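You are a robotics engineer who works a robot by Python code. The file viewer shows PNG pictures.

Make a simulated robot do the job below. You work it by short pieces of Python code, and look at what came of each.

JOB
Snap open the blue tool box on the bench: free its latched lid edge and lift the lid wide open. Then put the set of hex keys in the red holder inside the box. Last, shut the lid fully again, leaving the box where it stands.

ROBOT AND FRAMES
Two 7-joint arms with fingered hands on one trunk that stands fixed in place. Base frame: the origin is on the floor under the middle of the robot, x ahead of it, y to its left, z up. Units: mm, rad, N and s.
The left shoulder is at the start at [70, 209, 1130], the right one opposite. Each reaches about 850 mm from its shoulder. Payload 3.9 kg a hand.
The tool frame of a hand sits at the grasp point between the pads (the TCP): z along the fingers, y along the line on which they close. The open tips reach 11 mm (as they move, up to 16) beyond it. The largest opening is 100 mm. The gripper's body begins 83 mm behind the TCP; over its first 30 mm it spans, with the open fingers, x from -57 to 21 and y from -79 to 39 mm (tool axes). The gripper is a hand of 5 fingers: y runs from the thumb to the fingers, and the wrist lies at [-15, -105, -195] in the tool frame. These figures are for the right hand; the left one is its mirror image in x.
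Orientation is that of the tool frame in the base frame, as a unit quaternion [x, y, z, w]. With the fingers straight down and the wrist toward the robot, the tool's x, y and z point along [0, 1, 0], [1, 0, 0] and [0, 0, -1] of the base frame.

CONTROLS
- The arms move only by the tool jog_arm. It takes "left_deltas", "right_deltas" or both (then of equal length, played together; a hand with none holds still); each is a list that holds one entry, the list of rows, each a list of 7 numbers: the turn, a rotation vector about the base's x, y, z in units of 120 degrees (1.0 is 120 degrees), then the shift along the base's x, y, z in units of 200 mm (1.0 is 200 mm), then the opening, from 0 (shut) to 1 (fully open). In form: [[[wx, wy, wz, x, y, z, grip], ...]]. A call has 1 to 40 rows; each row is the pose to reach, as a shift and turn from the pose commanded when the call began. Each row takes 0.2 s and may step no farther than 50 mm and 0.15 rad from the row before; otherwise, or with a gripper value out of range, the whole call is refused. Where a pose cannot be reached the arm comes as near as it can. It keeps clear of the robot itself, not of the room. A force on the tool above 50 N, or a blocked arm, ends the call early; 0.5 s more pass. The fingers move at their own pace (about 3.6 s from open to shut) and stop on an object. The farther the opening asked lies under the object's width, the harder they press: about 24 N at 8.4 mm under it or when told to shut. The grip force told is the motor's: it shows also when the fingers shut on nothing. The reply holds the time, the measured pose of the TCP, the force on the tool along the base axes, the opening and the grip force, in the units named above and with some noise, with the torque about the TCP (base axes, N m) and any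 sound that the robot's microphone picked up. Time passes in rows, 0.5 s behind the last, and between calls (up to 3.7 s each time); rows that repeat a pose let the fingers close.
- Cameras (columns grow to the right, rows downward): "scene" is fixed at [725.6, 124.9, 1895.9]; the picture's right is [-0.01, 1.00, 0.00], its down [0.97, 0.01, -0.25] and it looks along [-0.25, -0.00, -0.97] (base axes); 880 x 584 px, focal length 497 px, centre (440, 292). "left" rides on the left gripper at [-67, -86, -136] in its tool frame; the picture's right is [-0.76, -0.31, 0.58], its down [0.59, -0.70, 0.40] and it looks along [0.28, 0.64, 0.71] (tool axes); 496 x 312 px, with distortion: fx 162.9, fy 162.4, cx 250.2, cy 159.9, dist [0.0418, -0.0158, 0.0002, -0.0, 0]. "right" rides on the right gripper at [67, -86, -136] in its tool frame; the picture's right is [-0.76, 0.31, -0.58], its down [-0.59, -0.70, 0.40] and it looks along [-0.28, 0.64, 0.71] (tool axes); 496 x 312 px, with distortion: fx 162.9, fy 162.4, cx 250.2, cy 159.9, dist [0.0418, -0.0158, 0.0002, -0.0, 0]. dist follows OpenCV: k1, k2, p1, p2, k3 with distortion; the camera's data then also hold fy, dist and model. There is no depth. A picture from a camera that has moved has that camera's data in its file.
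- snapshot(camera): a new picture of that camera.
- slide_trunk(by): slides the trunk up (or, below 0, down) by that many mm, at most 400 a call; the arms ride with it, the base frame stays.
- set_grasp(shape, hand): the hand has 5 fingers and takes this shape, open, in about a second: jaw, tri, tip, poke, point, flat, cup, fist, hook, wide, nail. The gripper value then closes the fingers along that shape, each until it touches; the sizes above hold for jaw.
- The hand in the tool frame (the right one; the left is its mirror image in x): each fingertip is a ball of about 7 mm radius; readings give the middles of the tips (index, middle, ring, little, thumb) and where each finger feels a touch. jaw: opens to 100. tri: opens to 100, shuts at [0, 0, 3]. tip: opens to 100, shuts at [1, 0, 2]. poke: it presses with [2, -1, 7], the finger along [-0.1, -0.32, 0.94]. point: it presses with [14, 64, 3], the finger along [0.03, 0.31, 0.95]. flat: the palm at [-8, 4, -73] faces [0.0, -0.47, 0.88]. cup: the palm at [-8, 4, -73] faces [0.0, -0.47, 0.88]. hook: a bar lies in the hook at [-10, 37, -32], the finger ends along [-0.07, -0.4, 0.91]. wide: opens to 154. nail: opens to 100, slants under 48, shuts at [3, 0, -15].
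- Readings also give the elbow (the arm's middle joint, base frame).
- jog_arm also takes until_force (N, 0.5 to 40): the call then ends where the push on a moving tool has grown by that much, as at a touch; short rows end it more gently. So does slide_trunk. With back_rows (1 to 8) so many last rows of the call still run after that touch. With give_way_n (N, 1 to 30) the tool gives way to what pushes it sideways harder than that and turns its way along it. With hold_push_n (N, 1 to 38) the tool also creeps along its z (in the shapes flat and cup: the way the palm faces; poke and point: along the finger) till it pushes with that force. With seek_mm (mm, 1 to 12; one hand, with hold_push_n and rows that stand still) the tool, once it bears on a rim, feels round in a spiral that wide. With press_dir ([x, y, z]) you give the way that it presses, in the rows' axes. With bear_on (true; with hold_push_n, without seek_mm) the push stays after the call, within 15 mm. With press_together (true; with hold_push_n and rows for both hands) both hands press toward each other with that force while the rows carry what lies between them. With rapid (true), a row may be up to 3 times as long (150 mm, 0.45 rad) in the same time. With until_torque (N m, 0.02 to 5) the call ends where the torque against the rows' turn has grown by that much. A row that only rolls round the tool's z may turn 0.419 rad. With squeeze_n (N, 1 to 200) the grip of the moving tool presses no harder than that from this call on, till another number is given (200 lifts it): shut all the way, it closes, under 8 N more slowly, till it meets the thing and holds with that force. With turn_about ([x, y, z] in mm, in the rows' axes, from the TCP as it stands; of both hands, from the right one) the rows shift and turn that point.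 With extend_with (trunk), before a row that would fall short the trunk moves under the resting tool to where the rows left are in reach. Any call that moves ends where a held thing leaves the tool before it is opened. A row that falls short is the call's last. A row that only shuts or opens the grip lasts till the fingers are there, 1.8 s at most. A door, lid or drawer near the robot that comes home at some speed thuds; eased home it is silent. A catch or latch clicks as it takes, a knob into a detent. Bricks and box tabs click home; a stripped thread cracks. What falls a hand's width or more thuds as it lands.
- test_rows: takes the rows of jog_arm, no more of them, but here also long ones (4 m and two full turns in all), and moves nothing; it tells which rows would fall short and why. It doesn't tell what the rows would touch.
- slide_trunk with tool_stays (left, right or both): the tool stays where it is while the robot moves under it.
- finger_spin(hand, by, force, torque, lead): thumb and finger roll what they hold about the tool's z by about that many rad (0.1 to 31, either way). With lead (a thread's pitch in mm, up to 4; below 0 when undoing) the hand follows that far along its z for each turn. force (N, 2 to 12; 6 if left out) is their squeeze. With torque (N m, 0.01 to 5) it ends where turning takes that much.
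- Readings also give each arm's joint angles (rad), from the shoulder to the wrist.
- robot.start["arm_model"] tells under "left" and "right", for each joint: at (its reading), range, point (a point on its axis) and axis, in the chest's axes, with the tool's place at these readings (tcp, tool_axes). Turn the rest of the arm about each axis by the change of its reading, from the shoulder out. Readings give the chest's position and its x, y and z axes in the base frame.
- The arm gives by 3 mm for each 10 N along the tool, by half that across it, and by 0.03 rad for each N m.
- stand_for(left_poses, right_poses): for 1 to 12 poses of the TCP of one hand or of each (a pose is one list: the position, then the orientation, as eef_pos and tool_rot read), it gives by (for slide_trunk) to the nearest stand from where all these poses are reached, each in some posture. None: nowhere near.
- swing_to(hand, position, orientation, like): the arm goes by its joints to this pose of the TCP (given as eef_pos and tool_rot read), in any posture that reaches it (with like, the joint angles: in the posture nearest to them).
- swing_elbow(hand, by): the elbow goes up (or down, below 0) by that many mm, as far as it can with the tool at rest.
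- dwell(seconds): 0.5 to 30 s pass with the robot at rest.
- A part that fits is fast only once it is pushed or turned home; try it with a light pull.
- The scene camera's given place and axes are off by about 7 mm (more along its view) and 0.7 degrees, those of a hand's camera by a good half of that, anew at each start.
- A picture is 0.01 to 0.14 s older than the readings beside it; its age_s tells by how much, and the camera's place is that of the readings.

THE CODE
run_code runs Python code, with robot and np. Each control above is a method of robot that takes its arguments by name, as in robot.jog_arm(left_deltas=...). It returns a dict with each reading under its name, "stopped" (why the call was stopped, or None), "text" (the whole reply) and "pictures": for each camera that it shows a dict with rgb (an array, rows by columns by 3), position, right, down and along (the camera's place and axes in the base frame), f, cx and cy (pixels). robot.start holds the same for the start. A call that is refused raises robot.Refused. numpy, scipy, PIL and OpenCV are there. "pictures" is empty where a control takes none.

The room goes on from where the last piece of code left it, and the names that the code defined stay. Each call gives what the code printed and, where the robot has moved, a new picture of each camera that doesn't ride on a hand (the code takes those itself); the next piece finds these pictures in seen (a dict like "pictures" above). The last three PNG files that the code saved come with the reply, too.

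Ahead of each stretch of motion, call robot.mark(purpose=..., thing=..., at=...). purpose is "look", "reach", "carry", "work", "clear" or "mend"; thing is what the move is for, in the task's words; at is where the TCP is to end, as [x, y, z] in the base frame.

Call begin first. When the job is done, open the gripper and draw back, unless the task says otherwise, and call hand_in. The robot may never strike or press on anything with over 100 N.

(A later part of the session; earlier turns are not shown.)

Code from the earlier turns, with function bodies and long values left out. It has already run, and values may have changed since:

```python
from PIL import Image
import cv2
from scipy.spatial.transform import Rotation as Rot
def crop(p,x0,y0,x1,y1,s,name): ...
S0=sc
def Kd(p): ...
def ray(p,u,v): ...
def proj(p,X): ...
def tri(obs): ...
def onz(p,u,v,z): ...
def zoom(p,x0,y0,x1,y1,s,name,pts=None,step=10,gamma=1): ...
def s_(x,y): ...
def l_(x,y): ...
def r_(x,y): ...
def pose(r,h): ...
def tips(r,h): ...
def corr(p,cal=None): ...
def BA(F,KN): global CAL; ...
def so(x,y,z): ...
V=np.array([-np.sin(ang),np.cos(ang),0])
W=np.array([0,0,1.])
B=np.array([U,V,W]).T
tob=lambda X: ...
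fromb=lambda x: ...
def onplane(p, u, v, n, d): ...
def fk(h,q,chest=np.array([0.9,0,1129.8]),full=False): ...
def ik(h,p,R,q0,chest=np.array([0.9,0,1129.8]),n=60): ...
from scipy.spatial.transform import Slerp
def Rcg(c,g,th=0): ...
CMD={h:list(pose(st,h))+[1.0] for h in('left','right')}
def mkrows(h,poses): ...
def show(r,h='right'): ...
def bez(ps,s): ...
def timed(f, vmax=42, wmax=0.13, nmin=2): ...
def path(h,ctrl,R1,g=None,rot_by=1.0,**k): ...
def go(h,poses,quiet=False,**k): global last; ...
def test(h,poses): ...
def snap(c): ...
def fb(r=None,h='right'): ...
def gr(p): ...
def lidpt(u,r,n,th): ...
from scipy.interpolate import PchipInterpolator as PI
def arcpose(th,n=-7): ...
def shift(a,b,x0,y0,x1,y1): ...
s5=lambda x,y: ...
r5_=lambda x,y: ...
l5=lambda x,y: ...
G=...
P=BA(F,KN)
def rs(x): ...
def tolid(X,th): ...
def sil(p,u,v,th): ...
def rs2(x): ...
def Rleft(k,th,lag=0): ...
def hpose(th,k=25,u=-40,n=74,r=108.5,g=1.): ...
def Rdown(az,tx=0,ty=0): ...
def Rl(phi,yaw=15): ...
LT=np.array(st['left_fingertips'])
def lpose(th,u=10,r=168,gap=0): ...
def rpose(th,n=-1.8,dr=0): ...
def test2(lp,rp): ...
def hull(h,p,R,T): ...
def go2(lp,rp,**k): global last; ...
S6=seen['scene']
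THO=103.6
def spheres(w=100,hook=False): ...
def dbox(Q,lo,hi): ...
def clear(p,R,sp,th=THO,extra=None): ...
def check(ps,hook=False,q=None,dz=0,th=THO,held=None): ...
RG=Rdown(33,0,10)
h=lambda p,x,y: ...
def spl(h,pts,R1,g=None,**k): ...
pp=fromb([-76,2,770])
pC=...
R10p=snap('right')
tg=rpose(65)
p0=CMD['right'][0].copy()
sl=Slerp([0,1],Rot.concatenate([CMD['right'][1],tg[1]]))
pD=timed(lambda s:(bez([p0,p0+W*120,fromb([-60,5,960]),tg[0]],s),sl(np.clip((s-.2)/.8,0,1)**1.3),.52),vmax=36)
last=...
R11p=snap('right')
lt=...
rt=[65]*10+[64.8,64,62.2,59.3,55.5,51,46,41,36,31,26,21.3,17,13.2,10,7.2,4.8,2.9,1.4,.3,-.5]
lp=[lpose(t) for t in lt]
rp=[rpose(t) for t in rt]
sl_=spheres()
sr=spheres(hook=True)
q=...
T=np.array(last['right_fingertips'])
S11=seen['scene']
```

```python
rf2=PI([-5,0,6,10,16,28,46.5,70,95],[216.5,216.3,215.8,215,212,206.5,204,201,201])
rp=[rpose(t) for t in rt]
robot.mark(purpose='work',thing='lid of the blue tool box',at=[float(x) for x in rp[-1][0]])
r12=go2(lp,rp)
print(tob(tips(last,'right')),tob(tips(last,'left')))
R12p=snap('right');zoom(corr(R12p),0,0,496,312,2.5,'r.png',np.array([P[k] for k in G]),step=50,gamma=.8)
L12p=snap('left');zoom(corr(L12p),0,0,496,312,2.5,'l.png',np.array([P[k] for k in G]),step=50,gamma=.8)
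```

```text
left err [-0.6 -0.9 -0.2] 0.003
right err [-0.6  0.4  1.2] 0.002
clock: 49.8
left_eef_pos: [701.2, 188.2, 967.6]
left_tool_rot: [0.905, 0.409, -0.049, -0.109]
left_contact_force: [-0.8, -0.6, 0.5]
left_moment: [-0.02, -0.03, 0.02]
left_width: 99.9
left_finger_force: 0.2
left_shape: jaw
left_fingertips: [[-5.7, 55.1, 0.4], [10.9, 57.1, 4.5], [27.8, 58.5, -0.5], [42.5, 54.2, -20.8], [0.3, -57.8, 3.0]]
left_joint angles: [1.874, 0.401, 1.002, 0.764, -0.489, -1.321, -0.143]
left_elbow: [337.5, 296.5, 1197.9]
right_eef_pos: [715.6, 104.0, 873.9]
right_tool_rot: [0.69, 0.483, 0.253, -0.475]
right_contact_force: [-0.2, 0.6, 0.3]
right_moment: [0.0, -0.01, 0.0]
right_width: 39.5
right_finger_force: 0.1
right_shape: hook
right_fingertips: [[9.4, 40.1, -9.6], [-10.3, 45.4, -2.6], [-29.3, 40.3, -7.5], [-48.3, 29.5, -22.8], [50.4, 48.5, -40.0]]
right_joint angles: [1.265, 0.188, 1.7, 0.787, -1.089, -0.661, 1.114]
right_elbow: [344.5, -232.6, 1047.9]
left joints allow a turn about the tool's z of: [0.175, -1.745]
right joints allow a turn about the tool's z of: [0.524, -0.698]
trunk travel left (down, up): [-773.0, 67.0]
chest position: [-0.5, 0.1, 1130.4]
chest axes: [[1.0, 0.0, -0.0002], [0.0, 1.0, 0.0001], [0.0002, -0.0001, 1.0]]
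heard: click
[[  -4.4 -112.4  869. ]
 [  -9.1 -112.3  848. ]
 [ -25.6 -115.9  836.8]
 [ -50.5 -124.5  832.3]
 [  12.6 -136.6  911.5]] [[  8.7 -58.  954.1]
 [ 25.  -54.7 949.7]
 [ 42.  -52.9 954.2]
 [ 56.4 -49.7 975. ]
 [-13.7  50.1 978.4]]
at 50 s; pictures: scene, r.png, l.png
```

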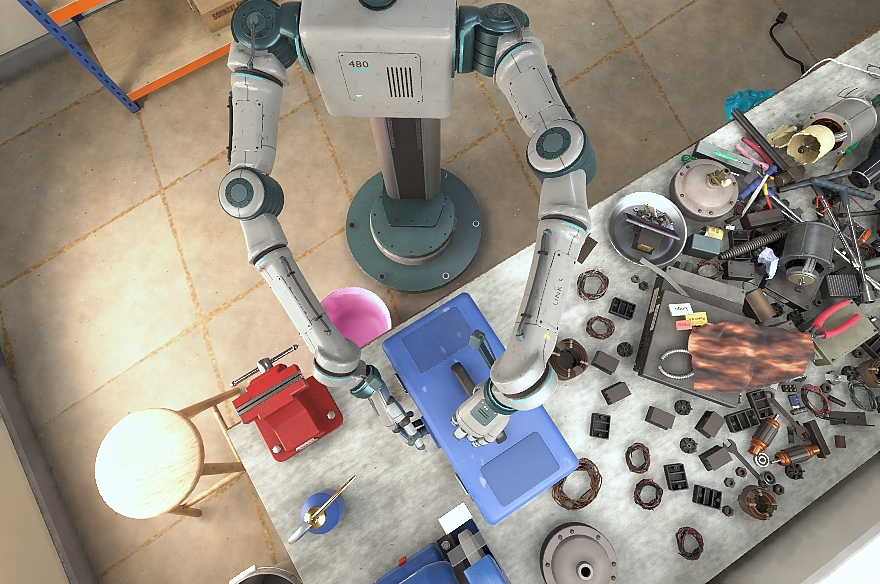

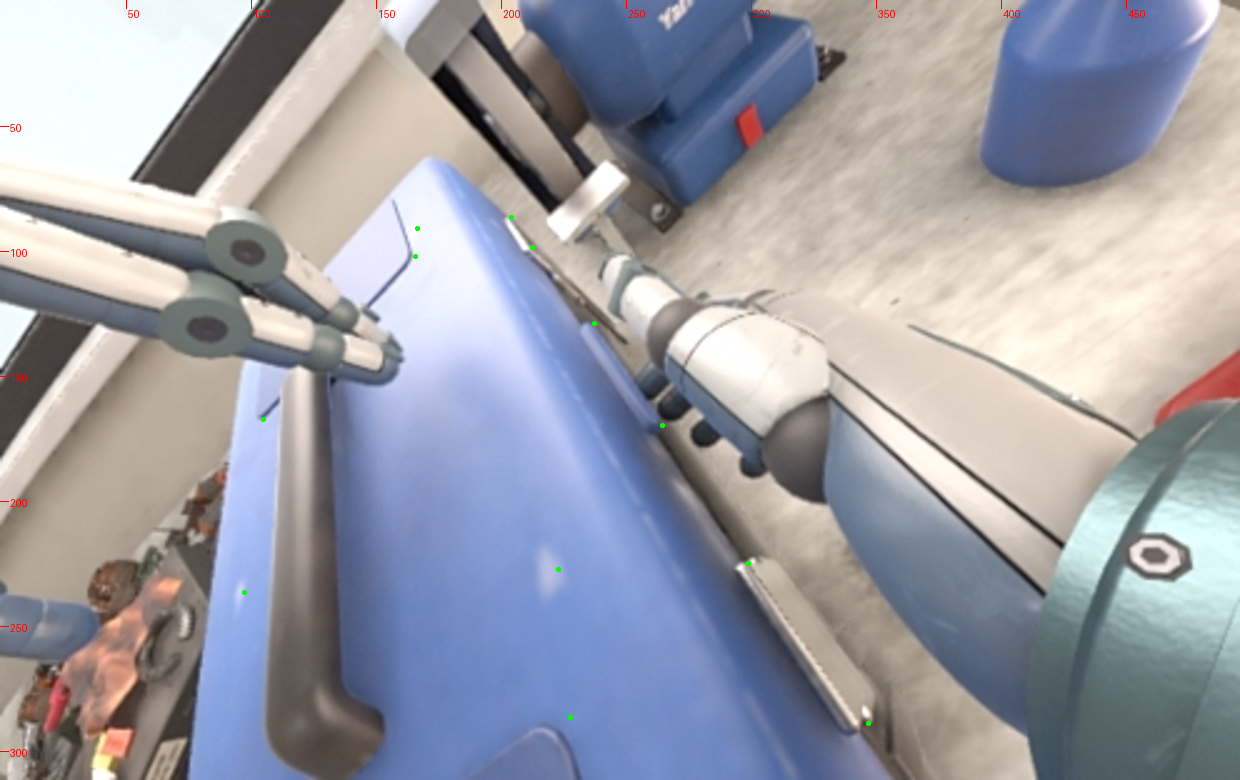

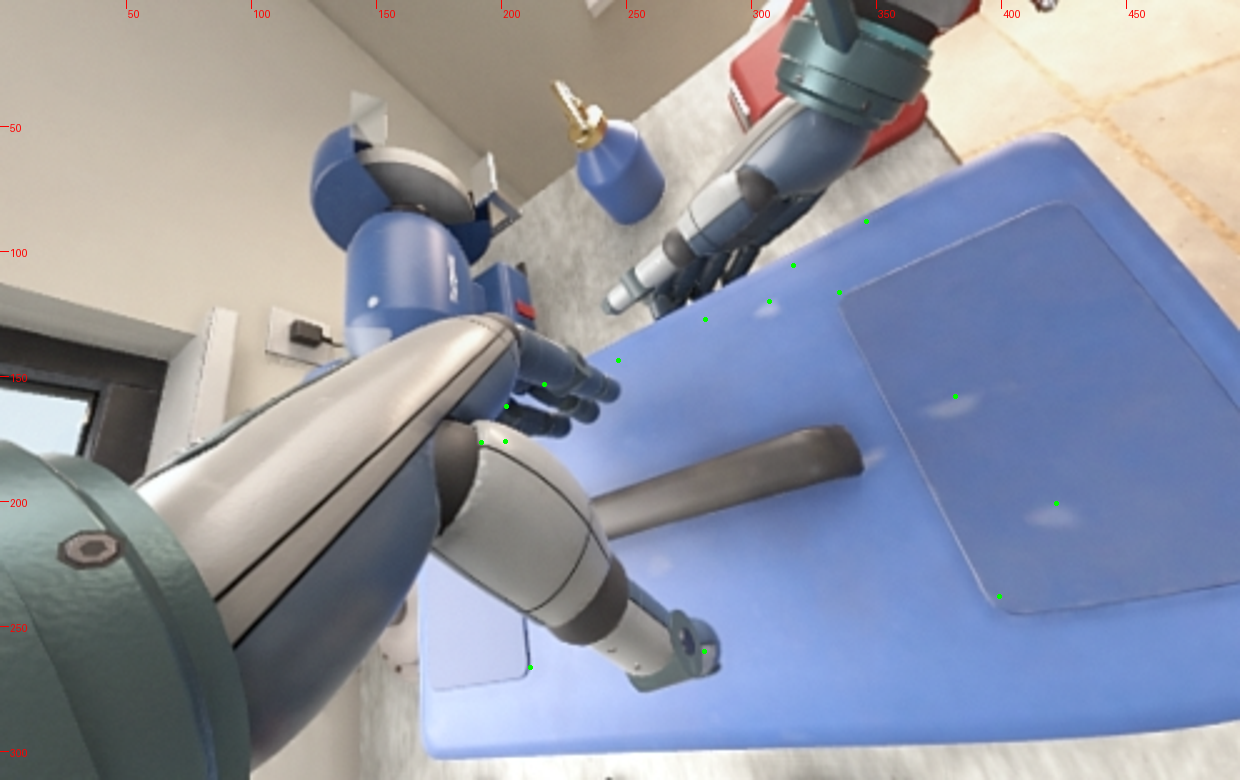

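```python
S12=seen['scene'];S12['cam']='s'
print('lid vs start',shift(S0,S12,470,445,590,530),shift(S0,S12,420,285,468,345))
pl,Rl_,_=CMD['left'];pr,Rr_,_=CMD['right']
dz=[2,5,8,10.5,12.5,14.5,16.5,18.5,20,21.5]
out=[4,9,14,19,23,26,28,28,28,28]
robot.mark(purpose='work',thing='lid of the blue tool box',at=[float(x) for x in pl-W*16])
r13=go2([(pl-W*d-V*min(d,10)*.4,Rl_,1.) for d in dz],[(pr-V*o,Rr_,1.) for o in out],until_force=7.0)
print(tob(tips(last,'left')))
S13=snap('scene');print('lid vs start',shift(S0,S13,470,445,590,530),shift(S0,S13,420,285,468,345),'vs before',shift(S12,S13,470,445,590,530))
```

```text
lid vs start [ 0.19029287 -0.12611887] [ 0.7949986 -0.5474092]
left err [ 1.3 -0.3  8.4] 0.007
right err [-1.5  0.6  0.7] 0.005
clock: 52.3
left_eef_pos: [705.3, 185.5, 954.7]
left_tool_rot: [0.904, 0.411, -0.047, -0.105]
left_contact_force: [0.3, 0.5, 2.1]
left_moment: [-0.1, -0.12, 0.01]
left_width: 99.9
left_finger_force: 0.0
left_shape: jaw
left_fingertips: [[-5.7, 55.1, 0.4], [10.9, 57.1, 4.5], [27.8, 58.5, -0.5], [42.5, 54.2, -20.8], [0.3, -57.8, 3.0]]
left_touch: [-, [8.0, 62.2, 10.3], -, -, -]
left_joint angles: [1.848, 0.387, 0.993, 0.75, -0.49, -1.286, -0.164]
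left_elbow: [339.4, 294.7, 1192.9]
right_eef_pos: [730.3, 80.9, 873.4]
right_tool_rot: [0.69, 0.484, 0.254, -0.474]
right_contact_force: [-0.2, 0.4, -0.9]
right_moment: [-0.02, 0.01, 0.03]
right_width: 40.1
right_finger_force: 0.0
right_shape: hook
right_fingertips: [[9.2, 41.3, -9.3], [-10.3, 45.4, -2.6], [-29.3, 40.3, -7.5], [-48.3, 29.5, -22.8], [50.4, 48.5, -40.0]]
right_joint angles: [1.258, 0.166, 1.759, 0.674, -1.009, -0.733, 0.997]
right_elbow: [348.2, -229.0, 1044.8]
left joints allow a turn about the tool's z of: [0.175, -1.745]
right joints allow a turn about the tool's z of: [0.349, -0.524]
trunk travel left (down, up): [-772.0, 68.0]
chest position: [-0.8, -0.2, 1129.6]
chest axes: [[1.0, 0.0, 0.0006], [0.0, 1.0, 0.0001], [-0.0006, -0.0001, 1.0]]
stopped in row 10 (left hand): the force on the tool changed by as much as was asked; the commanded pose now lies on the row's line, as far along as the tool got
[[ 10.9 -62.6 941.7]
 [ 27.2 -59.3 937.3]
 [ 44.2 -57.3 941.8]
 [ 58.4 -53.9 962.6]
 [-12.1  45.6 965. ]]
lid vs start [ 0.18761608 -0.12501796] [ 0.836449  -0.5270579] vs before [0.01796861 0.01146717]
at 52 s; pictures: scene
```

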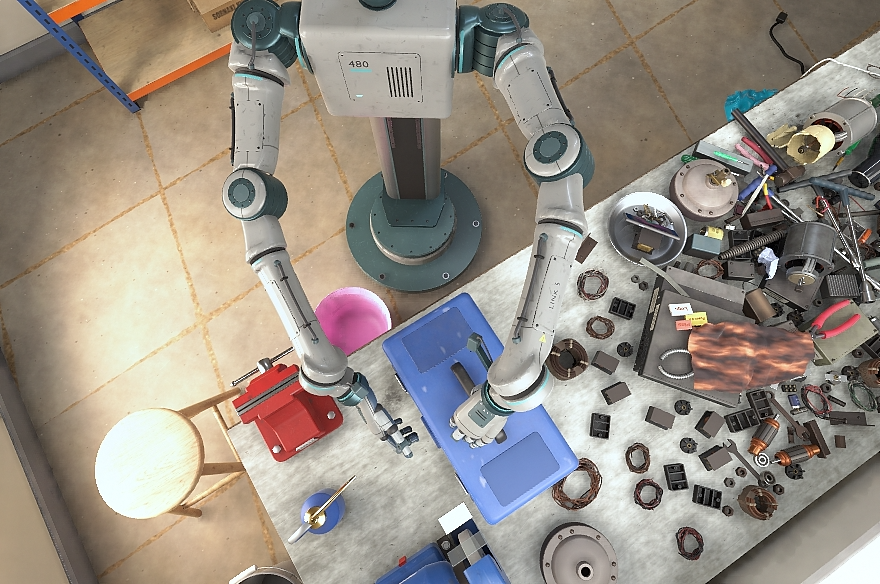

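```python
pl,Rl_,_=CMD['left'];pr,Rr_,_=CMD['right']
el=pl+np.array([-150,130,140]);er=pr+B@[-130,-25,170]
ss=[.025,.08,.17,.29,.43,.58,.73,.86,.96,1]
lp=[(bez([pl,pl+[-10,10,80],el],s),Rl_,1.) for s in ss];rp=[(bez([pr,pr+B@[-25,-3,100],er],s),Rr_,1.) for s in ss]
test2(lp,rp)
robot.mark(purpose='clear',thing='blue tool box',at=[float(x) for x in el])
go2(lp,rp)
S14=snap('scene');zoom(S14,360,230,620,550,3,'a.png',step=50)
d=cv2.absdiff(cv2.GaussianBlur(S0['rgb'],(5,5),0),cv2.GaussianBlur(S14['rgb'],(5,5),0));Image.fromarray(np.clip(d.astype(int)*4,0,255).astype(np.uint8)).save('d.png')
R14p=snap('right');zoom(R14p,0,0,496,312,2.5,'r.png',step=50,gamma=.8)
```

```text
10 every row is in reach
left fingertips at the last pose, as now bent (base frame): [[591.0, 275.0, 1079.0], [602.0, 288.0, 1075.0], [615.0, 299.0, 1078.0], [626.0, 310.0, 1100.0], [511.0, 353.0, 1103.0]]
right fingertips at the last pose, as now bent (base frame): [[679.0, -20.0, 1036.0], [674.0, -23.0, 1017.0], [662.0, -36.0, 1006.0], [646.0, -56.0, 1001.0], [705.0, -31.0, 1080.0]]
left err [-1.7 -0.5 -2.1] 0.012
right err [-0.2  0.4  0.2] 0.003
clock: 54.8
left_eef_pos: [553.6, 315.0, 1092.6]
left_tool_rot: [0.904, 0.411, -0.05, -0.11]
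left_contact_force: [-1.3, 0.1, -0.3]
left_moment: [-0.03, 0.03, 0.02]
left_width: 99.5
left_finger_force: 0.2
left_shape: jaw
left_fingertips: [[-5.7, 55.1, 0.4], [10.9, 57.1, 4.5], [27.8, 58.5, -0.5], [42.5, 54.2, -20.8], [0.3, -57.8, 3.0]]
left_joint angles: [2.435, 1.004, 0.883, 1.445, -0.532, -1.592, 0.059]
left_elbow: [198.8, 437.3, 1249.6]
right_eef_pos: [636.0, -11.8, 1043.6]
right_tool_rot: [0.69, 0.483, 0.253, -0.475]
right_contact_force: [-0.7, -0.1, 0.0]
right_moment: [-0.01, -0.01, -0.01]
right_width: 40.1
right_finger_force: 0.0
right_shape: hook
right_fingertips: [[9.2, 41.3, -9.3], [-10.3, 45.4, -2.6], [-29.3, 40.3, -7.5], [-48.3, 29.5, -22.8], [50.4, 48.5, -40.0]]
right_joint angles: [1.574, 0.803, 1.635, 1.56, -1.091, -0.834, 1.559]
right_elbow: [293.6, -394.4, 1134.8]
left joints allow a turn about the tool's z of: [1.047, -2.967]
right joints allow a turn about the tool's z of: [1.571, -2.094]
trunk travel left (down, up): [-772.0, 68.0]
chest position: [0.2, 0.3, 1130.4]
chest axes: [[1.0, 0.0, -0.0001], [0.0, 1.0, 0.0], [0.0001, 0.0, 1.0]]
at 55 s; pictures: scene, a.png, d.png, r.png
```

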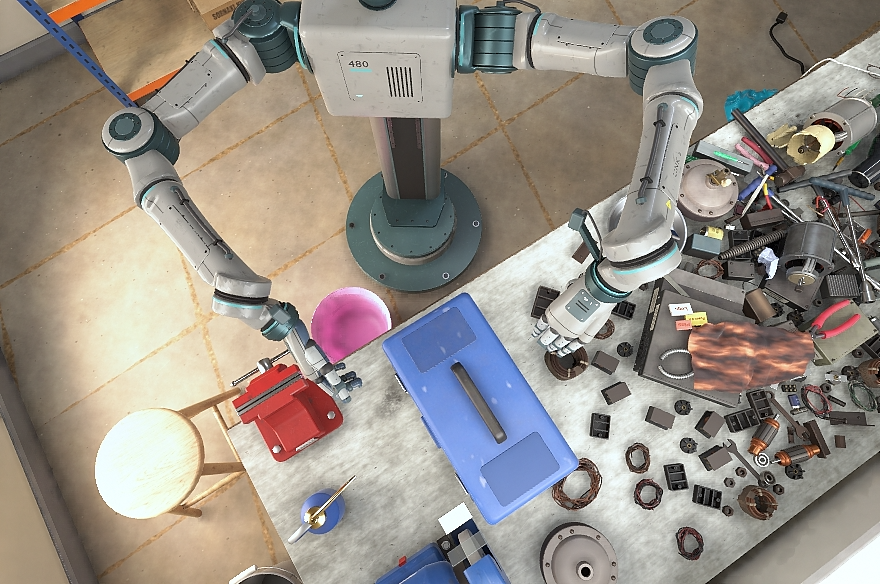

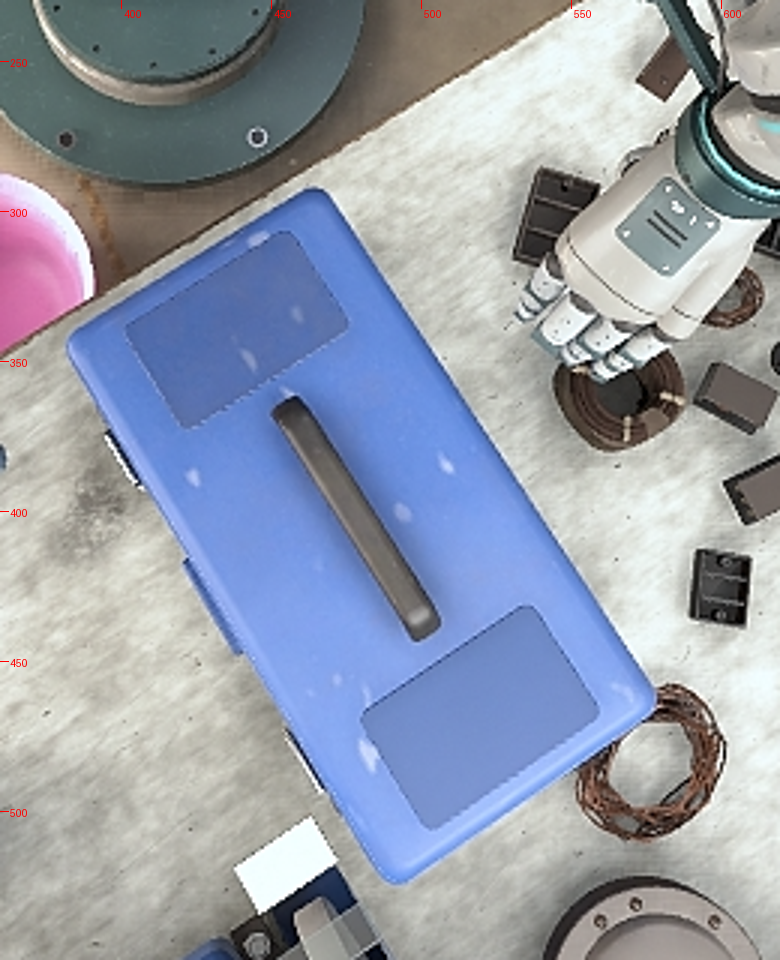

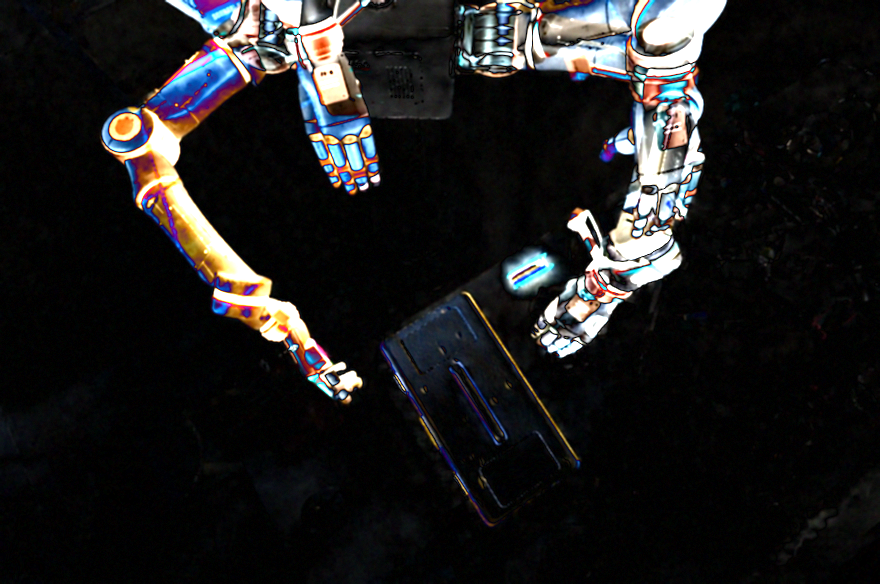

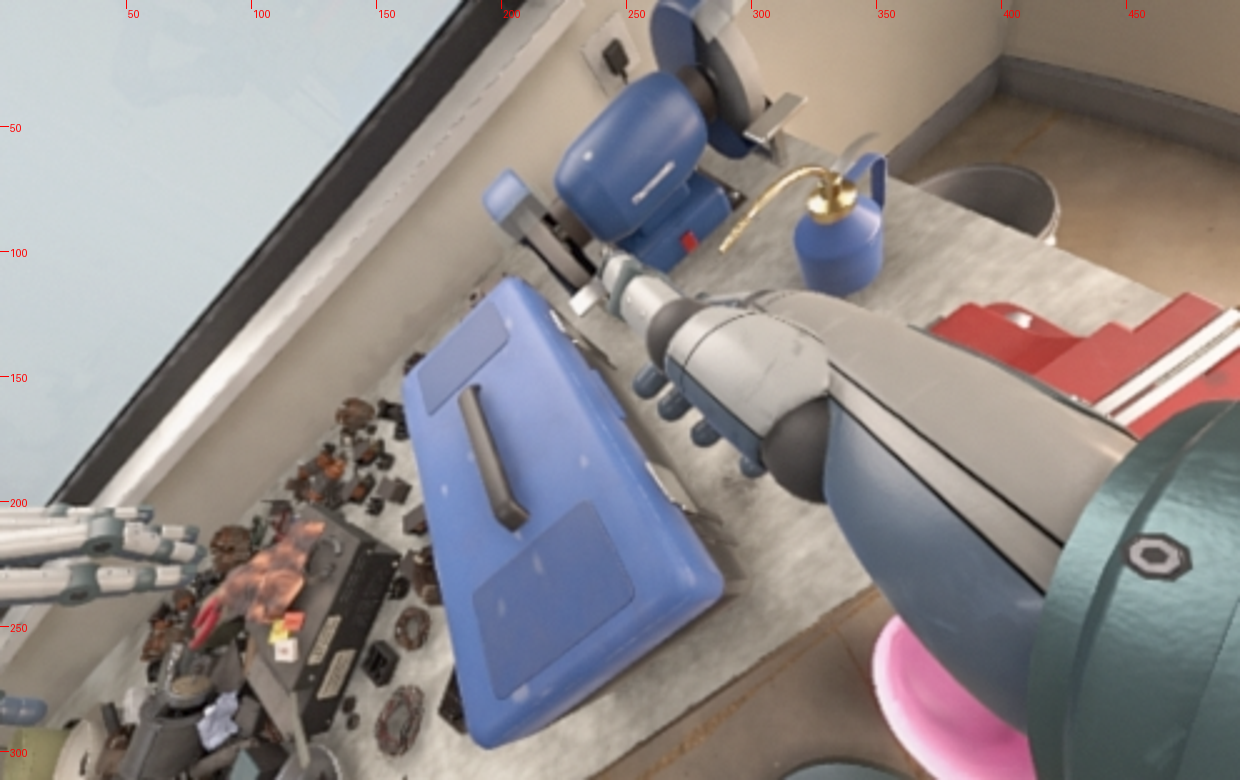

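Request:
hand_in()

```text
Handed in.
```

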